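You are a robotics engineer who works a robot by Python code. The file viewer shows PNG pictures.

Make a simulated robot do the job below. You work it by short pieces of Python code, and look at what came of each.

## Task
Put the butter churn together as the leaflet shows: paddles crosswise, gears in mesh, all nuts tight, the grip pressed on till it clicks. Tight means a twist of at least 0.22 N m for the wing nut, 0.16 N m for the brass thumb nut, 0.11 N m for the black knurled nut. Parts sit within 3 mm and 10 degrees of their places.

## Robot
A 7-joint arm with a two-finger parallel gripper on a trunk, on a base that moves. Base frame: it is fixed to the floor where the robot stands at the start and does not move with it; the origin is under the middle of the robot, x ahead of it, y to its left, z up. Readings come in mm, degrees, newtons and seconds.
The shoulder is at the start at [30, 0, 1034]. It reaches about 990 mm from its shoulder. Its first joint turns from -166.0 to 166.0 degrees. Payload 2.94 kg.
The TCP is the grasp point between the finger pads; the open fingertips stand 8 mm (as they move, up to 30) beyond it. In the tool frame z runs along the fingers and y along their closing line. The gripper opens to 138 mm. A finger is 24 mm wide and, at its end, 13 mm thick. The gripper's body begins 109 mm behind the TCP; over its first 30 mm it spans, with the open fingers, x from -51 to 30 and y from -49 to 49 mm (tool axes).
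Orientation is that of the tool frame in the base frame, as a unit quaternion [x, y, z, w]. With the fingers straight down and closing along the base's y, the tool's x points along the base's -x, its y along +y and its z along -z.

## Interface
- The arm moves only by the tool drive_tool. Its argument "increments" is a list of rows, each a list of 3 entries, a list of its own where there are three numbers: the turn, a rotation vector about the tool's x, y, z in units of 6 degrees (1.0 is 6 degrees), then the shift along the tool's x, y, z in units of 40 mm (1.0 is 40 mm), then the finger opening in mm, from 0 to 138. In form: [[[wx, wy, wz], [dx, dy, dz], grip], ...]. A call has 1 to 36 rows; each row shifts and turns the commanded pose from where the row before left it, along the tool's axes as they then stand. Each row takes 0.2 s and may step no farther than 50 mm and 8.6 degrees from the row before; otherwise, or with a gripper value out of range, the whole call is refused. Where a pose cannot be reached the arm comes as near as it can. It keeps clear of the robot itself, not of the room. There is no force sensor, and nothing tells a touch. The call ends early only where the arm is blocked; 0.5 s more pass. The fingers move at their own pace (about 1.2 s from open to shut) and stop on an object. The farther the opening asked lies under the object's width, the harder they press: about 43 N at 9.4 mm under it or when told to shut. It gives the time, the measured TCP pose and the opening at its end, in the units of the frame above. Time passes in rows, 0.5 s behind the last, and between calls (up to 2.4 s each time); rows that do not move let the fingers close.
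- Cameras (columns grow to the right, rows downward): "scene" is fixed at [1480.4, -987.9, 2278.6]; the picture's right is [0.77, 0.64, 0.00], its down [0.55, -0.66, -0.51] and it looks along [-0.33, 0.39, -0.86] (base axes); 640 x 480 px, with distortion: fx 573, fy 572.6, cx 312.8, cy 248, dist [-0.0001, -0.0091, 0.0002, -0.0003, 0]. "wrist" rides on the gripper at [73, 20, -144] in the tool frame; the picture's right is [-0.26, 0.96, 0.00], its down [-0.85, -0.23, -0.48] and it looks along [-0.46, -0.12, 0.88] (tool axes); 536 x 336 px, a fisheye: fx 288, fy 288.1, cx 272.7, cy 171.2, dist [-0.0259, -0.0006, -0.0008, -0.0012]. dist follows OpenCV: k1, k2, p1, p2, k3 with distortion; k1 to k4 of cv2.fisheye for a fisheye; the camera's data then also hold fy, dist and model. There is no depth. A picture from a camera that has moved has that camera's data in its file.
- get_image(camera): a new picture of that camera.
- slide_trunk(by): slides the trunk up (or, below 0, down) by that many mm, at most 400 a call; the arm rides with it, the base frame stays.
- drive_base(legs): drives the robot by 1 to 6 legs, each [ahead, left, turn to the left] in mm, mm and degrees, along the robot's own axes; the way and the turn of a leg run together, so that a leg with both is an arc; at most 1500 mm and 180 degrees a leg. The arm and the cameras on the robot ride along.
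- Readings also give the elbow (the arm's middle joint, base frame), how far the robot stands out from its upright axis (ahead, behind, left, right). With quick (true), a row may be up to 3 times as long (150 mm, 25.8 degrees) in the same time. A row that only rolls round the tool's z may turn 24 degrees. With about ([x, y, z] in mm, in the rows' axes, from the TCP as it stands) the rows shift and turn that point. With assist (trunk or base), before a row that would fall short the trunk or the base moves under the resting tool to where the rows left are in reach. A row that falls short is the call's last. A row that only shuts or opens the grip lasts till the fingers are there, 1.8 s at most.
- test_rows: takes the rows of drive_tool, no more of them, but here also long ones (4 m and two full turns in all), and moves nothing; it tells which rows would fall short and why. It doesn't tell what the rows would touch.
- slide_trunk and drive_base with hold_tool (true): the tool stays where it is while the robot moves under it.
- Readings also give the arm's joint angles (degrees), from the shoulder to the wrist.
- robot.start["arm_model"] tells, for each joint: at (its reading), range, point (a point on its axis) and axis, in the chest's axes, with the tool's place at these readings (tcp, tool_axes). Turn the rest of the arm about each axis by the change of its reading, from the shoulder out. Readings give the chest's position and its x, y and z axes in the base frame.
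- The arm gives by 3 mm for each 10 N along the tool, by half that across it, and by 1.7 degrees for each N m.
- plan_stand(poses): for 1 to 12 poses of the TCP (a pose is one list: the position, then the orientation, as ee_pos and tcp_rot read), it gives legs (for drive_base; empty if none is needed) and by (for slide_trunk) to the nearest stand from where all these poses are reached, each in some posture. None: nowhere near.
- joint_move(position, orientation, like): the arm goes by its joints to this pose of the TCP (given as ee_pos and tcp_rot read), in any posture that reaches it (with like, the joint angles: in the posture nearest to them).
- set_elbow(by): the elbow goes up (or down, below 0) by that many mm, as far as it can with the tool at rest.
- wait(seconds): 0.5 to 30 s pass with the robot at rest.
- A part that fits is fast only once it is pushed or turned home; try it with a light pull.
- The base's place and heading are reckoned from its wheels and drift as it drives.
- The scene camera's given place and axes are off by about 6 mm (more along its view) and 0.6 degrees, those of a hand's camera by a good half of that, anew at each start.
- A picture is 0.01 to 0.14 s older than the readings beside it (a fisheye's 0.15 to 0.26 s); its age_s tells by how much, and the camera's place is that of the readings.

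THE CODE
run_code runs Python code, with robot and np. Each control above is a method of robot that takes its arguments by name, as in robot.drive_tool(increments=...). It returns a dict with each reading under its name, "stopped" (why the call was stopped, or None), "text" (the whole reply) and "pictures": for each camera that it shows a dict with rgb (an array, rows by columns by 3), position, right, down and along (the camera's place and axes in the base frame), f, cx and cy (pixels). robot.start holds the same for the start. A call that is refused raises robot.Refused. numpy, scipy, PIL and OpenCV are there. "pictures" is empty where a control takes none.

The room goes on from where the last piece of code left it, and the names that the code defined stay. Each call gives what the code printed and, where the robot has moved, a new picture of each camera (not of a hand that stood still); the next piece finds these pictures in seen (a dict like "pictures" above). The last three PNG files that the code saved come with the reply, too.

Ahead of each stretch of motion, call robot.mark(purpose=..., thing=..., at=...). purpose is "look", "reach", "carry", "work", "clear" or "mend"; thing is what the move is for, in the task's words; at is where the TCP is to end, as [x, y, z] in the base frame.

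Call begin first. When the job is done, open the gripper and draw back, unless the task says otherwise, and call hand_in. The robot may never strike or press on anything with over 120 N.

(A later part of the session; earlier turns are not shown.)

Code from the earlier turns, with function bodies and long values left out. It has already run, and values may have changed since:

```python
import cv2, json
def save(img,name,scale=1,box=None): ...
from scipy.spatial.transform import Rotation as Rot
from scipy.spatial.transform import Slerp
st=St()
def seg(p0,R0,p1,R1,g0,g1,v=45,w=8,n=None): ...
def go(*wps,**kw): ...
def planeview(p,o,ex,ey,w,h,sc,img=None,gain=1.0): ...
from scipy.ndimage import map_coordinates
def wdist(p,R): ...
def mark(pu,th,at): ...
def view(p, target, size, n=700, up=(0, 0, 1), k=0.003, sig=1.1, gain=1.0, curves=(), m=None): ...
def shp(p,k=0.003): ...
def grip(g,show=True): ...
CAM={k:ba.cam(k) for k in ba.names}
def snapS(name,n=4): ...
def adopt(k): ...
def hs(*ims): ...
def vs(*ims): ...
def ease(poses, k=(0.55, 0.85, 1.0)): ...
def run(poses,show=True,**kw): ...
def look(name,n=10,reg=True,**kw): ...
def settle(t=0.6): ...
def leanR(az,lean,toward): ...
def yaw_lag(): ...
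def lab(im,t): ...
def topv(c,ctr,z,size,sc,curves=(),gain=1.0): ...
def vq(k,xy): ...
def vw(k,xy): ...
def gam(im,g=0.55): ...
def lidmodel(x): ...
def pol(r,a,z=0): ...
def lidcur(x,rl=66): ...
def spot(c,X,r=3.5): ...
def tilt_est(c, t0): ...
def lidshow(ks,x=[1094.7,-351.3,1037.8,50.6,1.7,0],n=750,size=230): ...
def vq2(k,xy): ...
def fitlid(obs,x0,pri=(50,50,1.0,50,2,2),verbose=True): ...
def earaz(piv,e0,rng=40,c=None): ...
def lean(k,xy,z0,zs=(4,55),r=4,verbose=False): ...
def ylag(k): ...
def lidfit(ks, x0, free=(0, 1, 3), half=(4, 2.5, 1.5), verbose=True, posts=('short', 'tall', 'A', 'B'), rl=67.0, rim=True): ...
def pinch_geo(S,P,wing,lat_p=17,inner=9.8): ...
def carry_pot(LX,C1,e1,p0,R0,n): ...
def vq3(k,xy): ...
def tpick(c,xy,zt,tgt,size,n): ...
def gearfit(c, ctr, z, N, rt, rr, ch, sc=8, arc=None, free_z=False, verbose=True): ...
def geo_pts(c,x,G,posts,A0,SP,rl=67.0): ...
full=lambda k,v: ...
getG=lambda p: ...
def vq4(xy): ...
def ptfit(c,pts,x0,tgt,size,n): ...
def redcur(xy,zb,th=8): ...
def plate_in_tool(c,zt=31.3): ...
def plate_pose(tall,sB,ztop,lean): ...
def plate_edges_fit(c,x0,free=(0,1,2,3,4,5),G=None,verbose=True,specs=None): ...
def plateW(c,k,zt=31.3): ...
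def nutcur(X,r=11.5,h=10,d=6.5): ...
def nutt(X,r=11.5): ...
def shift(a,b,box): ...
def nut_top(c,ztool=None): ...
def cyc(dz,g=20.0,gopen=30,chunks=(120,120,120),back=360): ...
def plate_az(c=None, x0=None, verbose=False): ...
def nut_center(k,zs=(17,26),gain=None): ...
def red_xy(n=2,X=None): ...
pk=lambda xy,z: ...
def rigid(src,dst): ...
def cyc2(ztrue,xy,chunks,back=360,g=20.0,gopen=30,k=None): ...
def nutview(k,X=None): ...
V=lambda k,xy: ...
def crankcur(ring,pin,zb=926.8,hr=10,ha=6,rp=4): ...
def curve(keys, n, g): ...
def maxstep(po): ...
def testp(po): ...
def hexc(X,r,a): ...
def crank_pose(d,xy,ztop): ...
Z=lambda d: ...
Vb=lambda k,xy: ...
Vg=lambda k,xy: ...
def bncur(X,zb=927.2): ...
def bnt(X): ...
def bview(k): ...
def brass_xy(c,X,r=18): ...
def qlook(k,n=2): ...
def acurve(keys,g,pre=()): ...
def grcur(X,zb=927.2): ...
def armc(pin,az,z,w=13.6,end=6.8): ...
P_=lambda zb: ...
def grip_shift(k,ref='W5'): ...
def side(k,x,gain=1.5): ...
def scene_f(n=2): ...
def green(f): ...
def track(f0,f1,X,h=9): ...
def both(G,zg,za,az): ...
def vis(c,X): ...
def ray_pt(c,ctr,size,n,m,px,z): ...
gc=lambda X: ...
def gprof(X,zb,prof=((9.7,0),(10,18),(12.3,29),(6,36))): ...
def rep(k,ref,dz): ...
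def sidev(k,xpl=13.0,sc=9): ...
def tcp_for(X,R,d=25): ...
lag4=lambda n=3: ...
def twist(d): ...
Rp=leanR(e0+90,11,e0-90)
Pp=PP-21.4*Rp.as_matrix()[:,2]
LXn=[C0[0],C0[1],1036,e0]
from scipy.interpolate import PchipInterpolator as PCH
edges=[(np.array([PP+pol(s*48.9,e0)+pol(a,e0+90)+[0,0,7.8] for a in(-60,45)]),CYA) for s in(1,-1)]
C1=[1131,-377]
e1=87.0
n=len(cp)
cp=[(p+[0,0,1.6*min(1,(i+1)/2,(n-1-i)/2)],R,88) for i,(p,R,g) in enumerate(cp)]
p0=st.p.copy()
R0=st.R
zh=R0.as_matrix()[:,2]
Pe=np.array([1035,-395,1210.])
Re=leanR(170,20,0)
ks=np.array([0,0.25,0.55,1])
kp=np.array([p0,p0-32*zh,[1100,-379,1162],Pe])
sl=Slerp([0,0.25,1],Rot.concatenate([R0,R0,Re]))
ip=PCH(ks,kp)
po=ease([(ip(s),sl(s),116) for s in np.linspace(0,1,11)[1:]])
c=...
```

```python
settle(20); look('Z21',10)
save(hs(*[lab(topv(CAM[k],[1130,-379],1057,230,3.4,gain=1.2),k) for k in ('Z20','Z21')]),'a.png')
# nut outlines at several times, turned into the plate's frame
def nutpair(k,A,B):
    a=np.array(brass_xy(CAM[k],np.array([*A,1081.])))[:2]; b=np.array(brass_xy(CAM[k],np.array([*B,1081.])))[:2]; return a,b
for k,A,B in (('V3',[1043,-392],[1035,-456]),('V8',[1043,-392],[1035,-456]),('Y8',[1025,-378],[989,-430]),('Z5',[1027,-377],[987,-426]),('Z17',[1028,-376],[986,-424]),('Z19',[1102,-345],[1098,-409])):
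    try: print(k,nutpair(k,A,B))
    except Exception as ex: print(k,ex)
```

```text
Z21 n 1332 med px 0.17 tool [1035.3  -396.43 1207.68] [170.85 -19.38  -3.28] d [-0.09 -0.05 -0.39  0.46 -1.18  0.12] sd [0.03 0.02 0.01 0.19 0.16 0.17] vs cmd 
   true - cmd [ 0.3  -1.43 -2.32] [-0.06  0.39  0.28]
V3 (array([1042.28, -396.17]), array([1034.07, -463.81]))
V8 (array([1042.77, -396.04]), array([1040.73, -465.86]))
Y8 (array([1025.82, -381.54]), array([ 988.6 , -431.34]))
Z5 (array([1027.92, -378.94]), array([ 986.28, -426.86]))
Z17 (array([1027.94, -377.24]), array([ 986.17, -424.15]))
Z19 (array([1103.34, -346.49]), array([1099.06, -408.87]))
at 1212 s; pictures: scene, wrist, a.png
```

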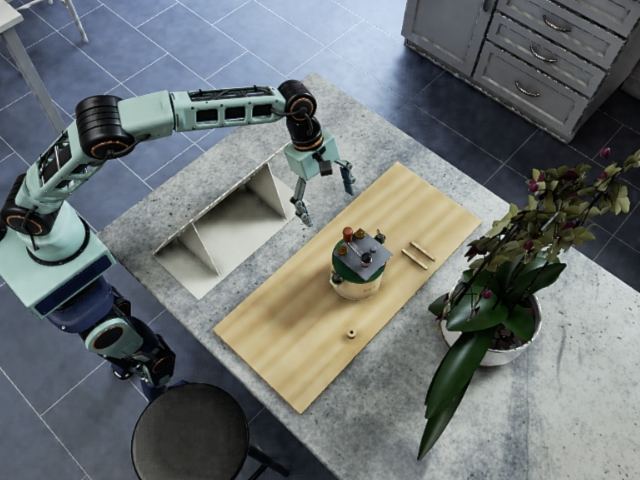

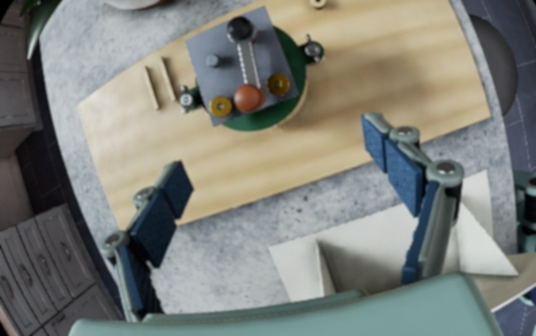

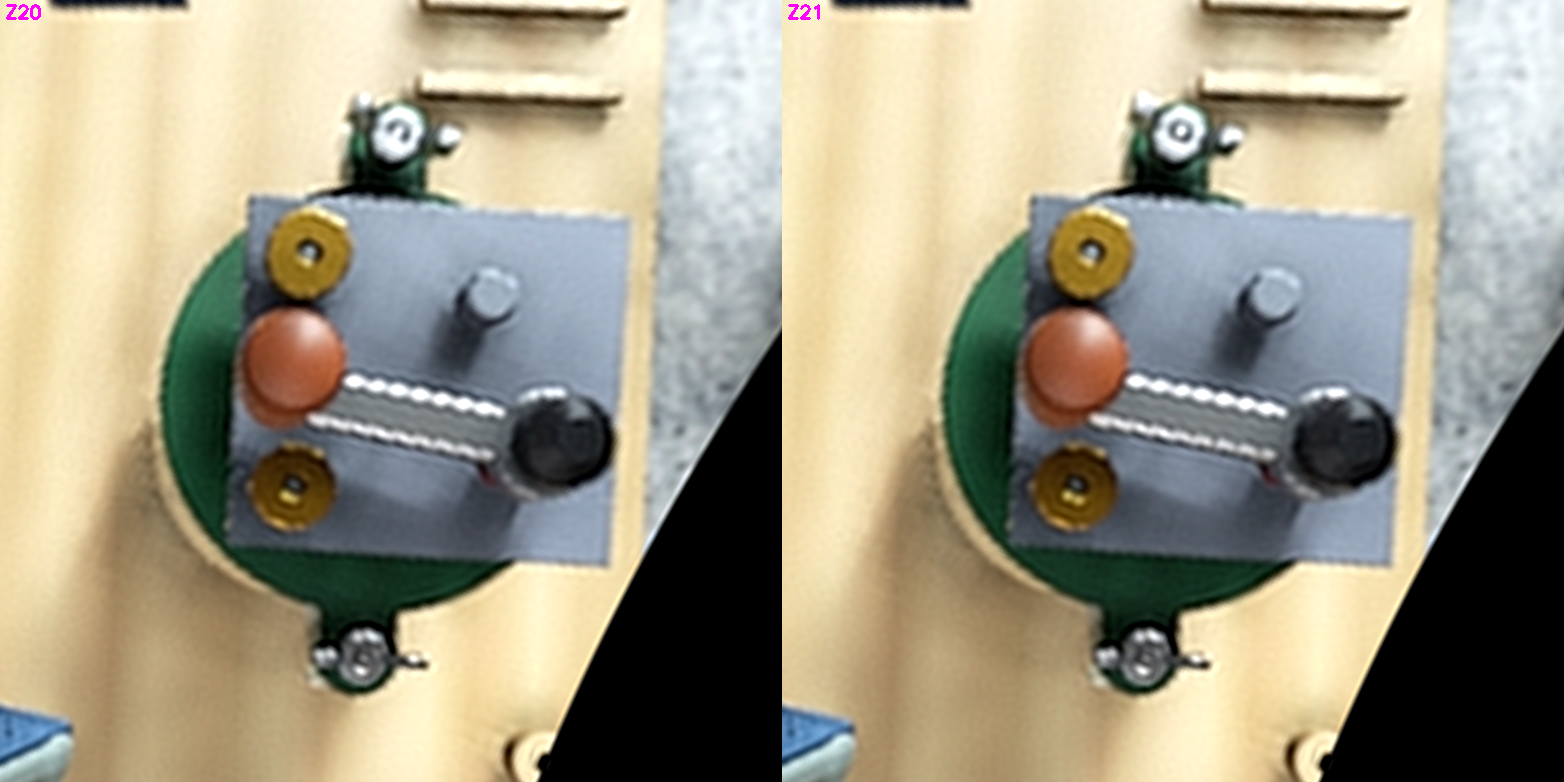

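```python
def rotv(k,X,z,e,size=34,sc=7,gain=1.2):
    c=CAM[k]; ex=pol(1,e-90); ey=-pol(1,e)
    return planeview(c,[X[0],X[1],z],ex,ey,size,size,sc,shp(c),gain).copy()
def phase(k,X,z,e,r0,r1,N=12,chan=None):
    im=rotv(k,X,z,e,size=36,sc=8,gain=1.0).astype(np.float32); f=chan(im); n=f.shape[0]
    th=np.radians(np.arange(0,360,1.)); rr=np.linspace(r0,r1,25)
    V=map_coordinates(f,[(n-1)/2-8*rr[:,None]*np.sin(th),(n-1)/2+8*rr[:,None]*np.cos(th)],order=1).mean(0)
    F=np.fft.rfft(V)/180; return np.round(np.abs(F[[8,10,12,14,16]]),3), round(float((-np.degrees(np.angle(F[N]))/N)%(360/N)),1)
bch=lambda im: np.clip((im[...,0]-im[...,2])/(im.sum(2)+20),0,0.25)/0.25
rowsA=[];rowsB=[]
seq=(('U7',83.,[1043,-395],[1036,-458]),('V4',83.,[1042,-395],[1035,-458]),('W5',82.5,[1043,-395],[1036,-458]),('X2',82.5,[1043,-395],[1036,-458]),('Y4',54.,[1025,-378],[989,-430]),('Z5',50.3,[1027,-377],[987,-426]),('Z16',48.8,[1028,-376],[986,-424]),('Z19',86.6,[1103,-346],[1099,-409]))
for k,e,A,B in seq:
    a=brass_xy(CAM[k],np.r_[A,1081.]); b=brass_xy(CAM[k],np.r_[B,1081.])
    rowsA.append(lab(rotv(k,a,1081,e),k)); rowsB.append(lab(rotv(k,b,1081,e),k))
    print(k,'A',phase(k,a,1081,e,9.5,13.5,chan=bch),'B',phase(k,b,1081,e,9.5,13.5,chan=bch))
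save(vs(hs(*rowsA),hs(*rowsB)),'a.png')
```

```text
Traceback (most recent call last):
  File "code327", line 14, in <module>
    rowsA.append(lab(rotv(k,a,1081,e),k)); rowsB.append(lab(rotv(k,b,1081,e),k))
                     ~~~~^^^^^^^^^^^^
  File "code327", line 2, in rotv
    c=CAM[k]; ex=pol(1,e-90); ey=-pol(1,e)
                                 ^^^^^^^^^
TypeError: bad operand type for unary -: 'list'
at 1212 s; pictures: none, as the robot has not moved
```

```python
def rotv(k,X,z,e,size=34,sc=7,gain=1.2):
    c=CAM[k]; ex=np.array(pol(1,e-90)); ey=-np.array(pol(1,e))
    return planeview(c,[X[0],X[1],z],ex,ey,size,size,sc,shp(c),gain).copy()
rowsA=[];rowsB=[]
for k,e,A,B in seq:
    a=brass_xy(CAM[k],np.r_[A,1081.]); b=brass_xy(CAM[k],np.r_[B,1081.])
    if not np.isfinite(a).all(): a=np.array(A,float)
    if not np.isfinite(b).all(): b=np.array(B,float)
    rowsA.append(lab(rotv(k,a,1081,e),k)); rowsB.append(lab(rotv(k,b,1081,e),k))
    print(k,'A',phase(k,a,1081,e,9.5,13.5,chan=bch),'B',phase(k,b,1081,e,9.5,13.5,chan=bch))
save(vs(hs(*rowsA),hs(*rowsB)),'a.png')
```

```text
U7 A (array([0.01, 0.01, 0.02, 0.01, 0.  ], dtype=float32), 10.3) B (array([0.02, 0.01, 0.01, 0.01, 0.  ], dtype=float32), 19.2)
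V4 A (array([0.01, 0.01, 0.01, 0.02, 0.01], dtype=float32), 18.8) B (array([0.03, 0.01, 0.01, 0.  , 0.01], dtype=float32), 21.3)
W5 A (array([0.04, 0.03, 0.01, 0.04, 0.03], dtype=float32), 7.3) B (array([0.01, 0.01, 0.02, 0.01, 0.  ], dtype=float32), 21.3)
X2 A (array([0.01, 0.  , 0.02, 0.01, 0.01], dtype=float32), 8.0) B (array([0.02, 0.02, 0.02, 0.02, 0.  ], dtype=float32), 22.1)
Y4 A (array([0.01, 0.01, 0.  , 0.02, 0.  ], dtype=float32), 19.3) B (array([0.01, 0.  , 0.01, 0.01, 0.01], dtype=float32), 15.6)
Z5 A (array([0.05, 0.02, 0.01, 0.01, 0.01], dtype=float32), 21.0) B (array([0.01, 0.  , 0.02, 0.01, 0.01], dtype=float32), 19.1)
Z16 A (array([0.01, 0.01, 0.  , 0.02, 0.01], dtype=float32), 6.9) B (array([0.02, 0.01, 0.01, 0.01, 0.  ], dtype=float32), 24.0)
Z19 A (array([0.01, 0.01, 0.03, 0.01, 0.  ], dtype=float32), 7.1) B (array([0.01, 0.01, 0.01, 0.01, 0.01], dtype=float32), 16.5)
at 1212 s; pictures: a.png
```

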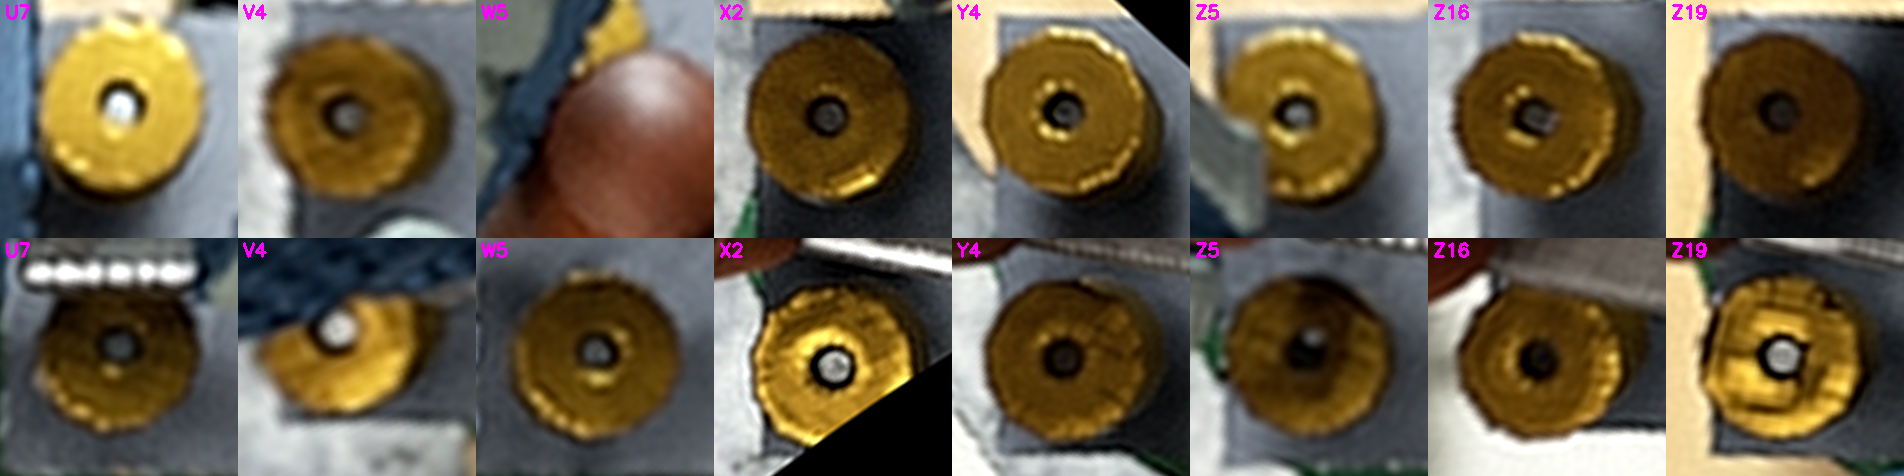

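```python
def armv(k,post,az,z=1095.,sc=8):
    c=CAM[k]; u=np.array(pol(1,az)); v=np.array(pol(1,az-90)); o=np.r_[post,z]+30*u
    im=planeview(c,o,v,-u,44,104,sc,shp(c),1.1).copy(); H,W=im.shape[:2]
    cv2.line(im,(W//2,0),(W//2,H),(255,0,255),1)
    for s in (15,30,45): y=int(H/2-(s-30)*sc); cv2.line(im,(0,y),(20,y),(255,0,255),1)
    cam=c['position']-o
    print(k,'cam lateral',round(cam@v,1),'height',round(cam[2],1),'slope',round(cam@v/cam[2],3))
    return lab(im,k)
ims=[armv(k,[1047,-455],132) for k in ('X8','Y3','Y8')]+[armv(k,[1043,-455],128) for k in ('Z16','Z17')]
save(hs(*ims),'a.png')
kch=lambda im: np.clip(1-im.mean(2)/90,0,1)
ims=[]
for k,e,X in (('W5',82.5,[1096.5,-453]),('X2',82.5,[1096.5,-453]),('Y4',54,[1047,-455]),('Z5',50.3,[1045,-455]),('Z12',50.3,[1045,-455]),('Z17',48.8,[1043,-455]),('Z19',86.6,[1164,-398])):
    ims.append(lab(rotv(k,X,1108,e,size=38,sc=7,gain=1.8),k))
save(hs(*ims),'b.png')
```

```text
X8 cam lateral -98.8 height 126.3 slope -0.782
Y3 cam lateral -0.9 height 126.9 slope -0.007
Y8 cam lateral 2.6 height 126.7 slope 0.02
Z16 cam lateral 52.6 height 125.0 slope 0.421
Z17 cam lateral -1.9 height 170.0 slope -0.011
at 1212 s; pictures: a.png, b.png
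```

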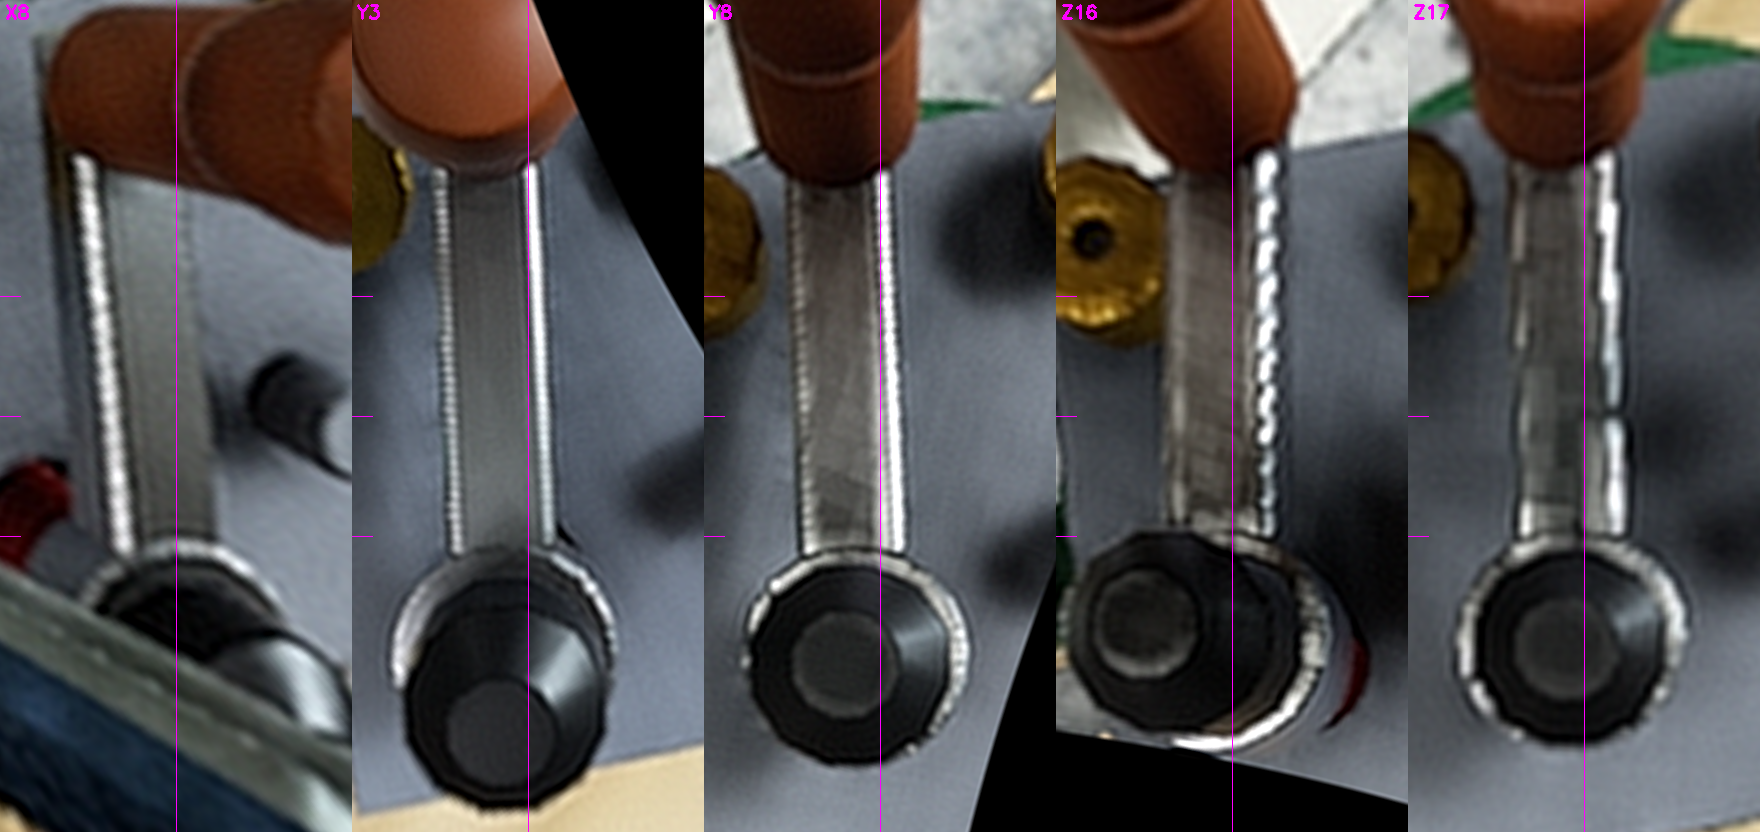

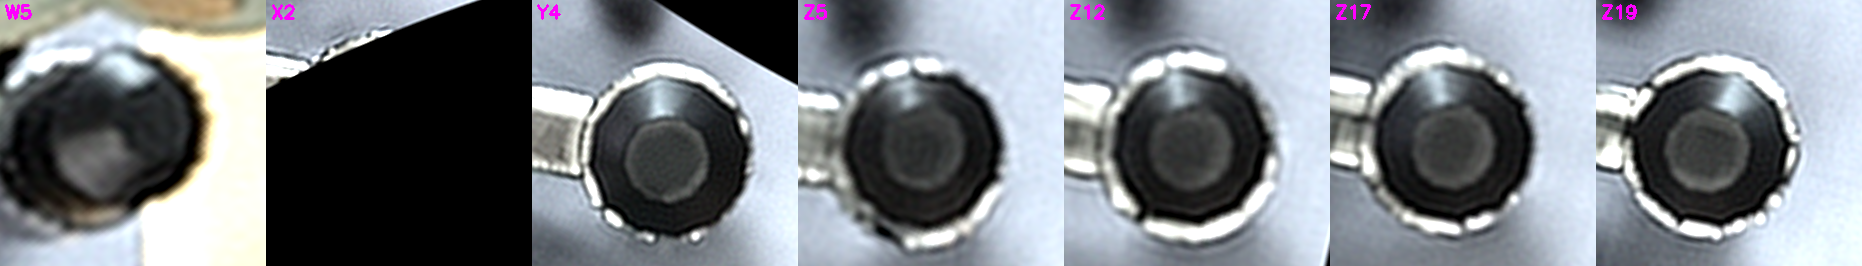

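```python
Pf=np.array([975,-420,1265.])
po=ease(seg(st.p,st.R,Pf,st.R,116,116,25,8,None))
if testp(po):
    mark('clear','butter churn',Pf)
    run(po); settle(1.0); look('Z22',10); snapS('SZ22')
    save(hs(lab(topv(CAM['Z22'],[1130,-379],1057,230,3.4,gain=1.2),'end'),view(CAM['SZ22'],[1130,-379,1030],300,782,gain=1.2)),'a.png')
```

```text
every row is in reach
t 1214.1 pos [ 977.2 -422.8 1264.5] err [ 2.2 -2.8 -0.5] rot err [0.04 0.45 0.48] gap 116.1 J [53.4, 25.6, 29.6, 76.7, -30.4, 71.9, -104.6] stop None
Z22 n 1479 med px 0.17 tool [ 975.86 -421.77 1264.97] [170.86 -19.39  -3.27] d [-0.09 -0.02 -0.3   0.73 -0.3   0.92] sd [0.03 0.02 0.01 0.18 0.18 0.17] vs cmd 
   true - cmd [ 0.86 -1.77 -0.03] [-0.07  0.38  0.29]
at 1215 s; pictures: scene, wrist, a.png
```

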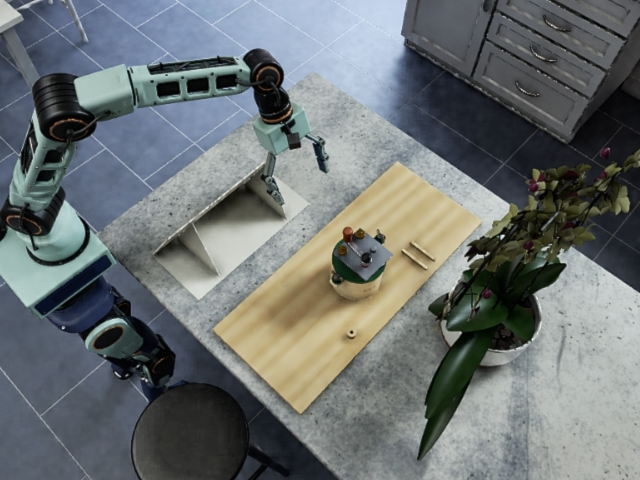

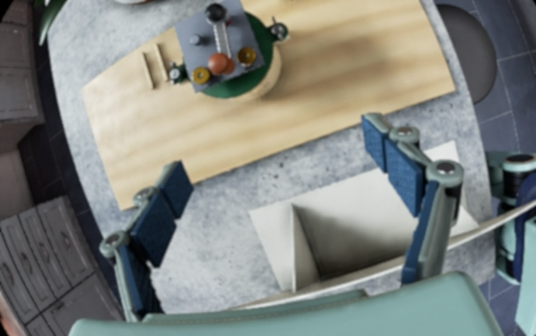

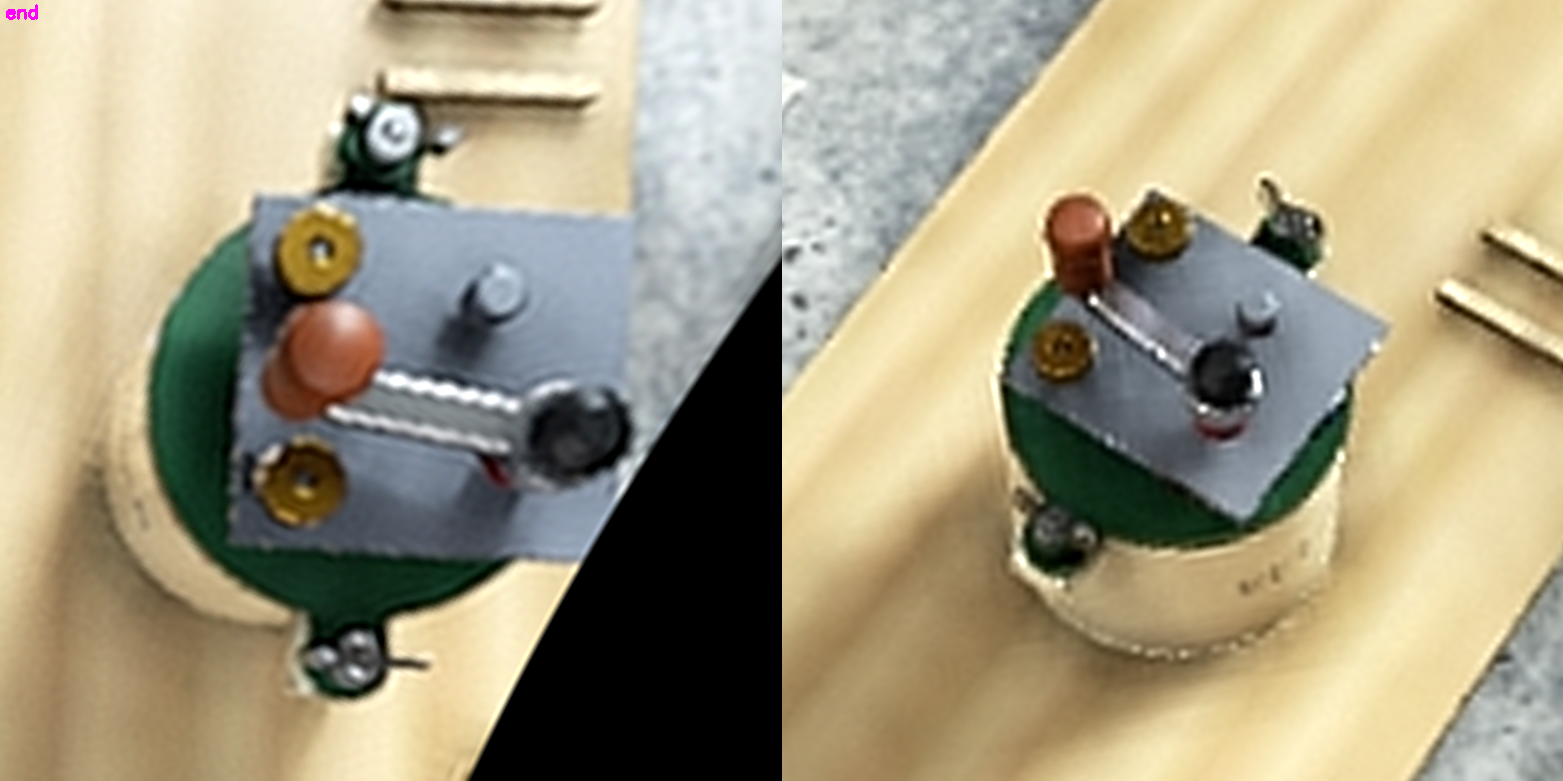

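Request:
hand_in()

```text
Handed in.
```

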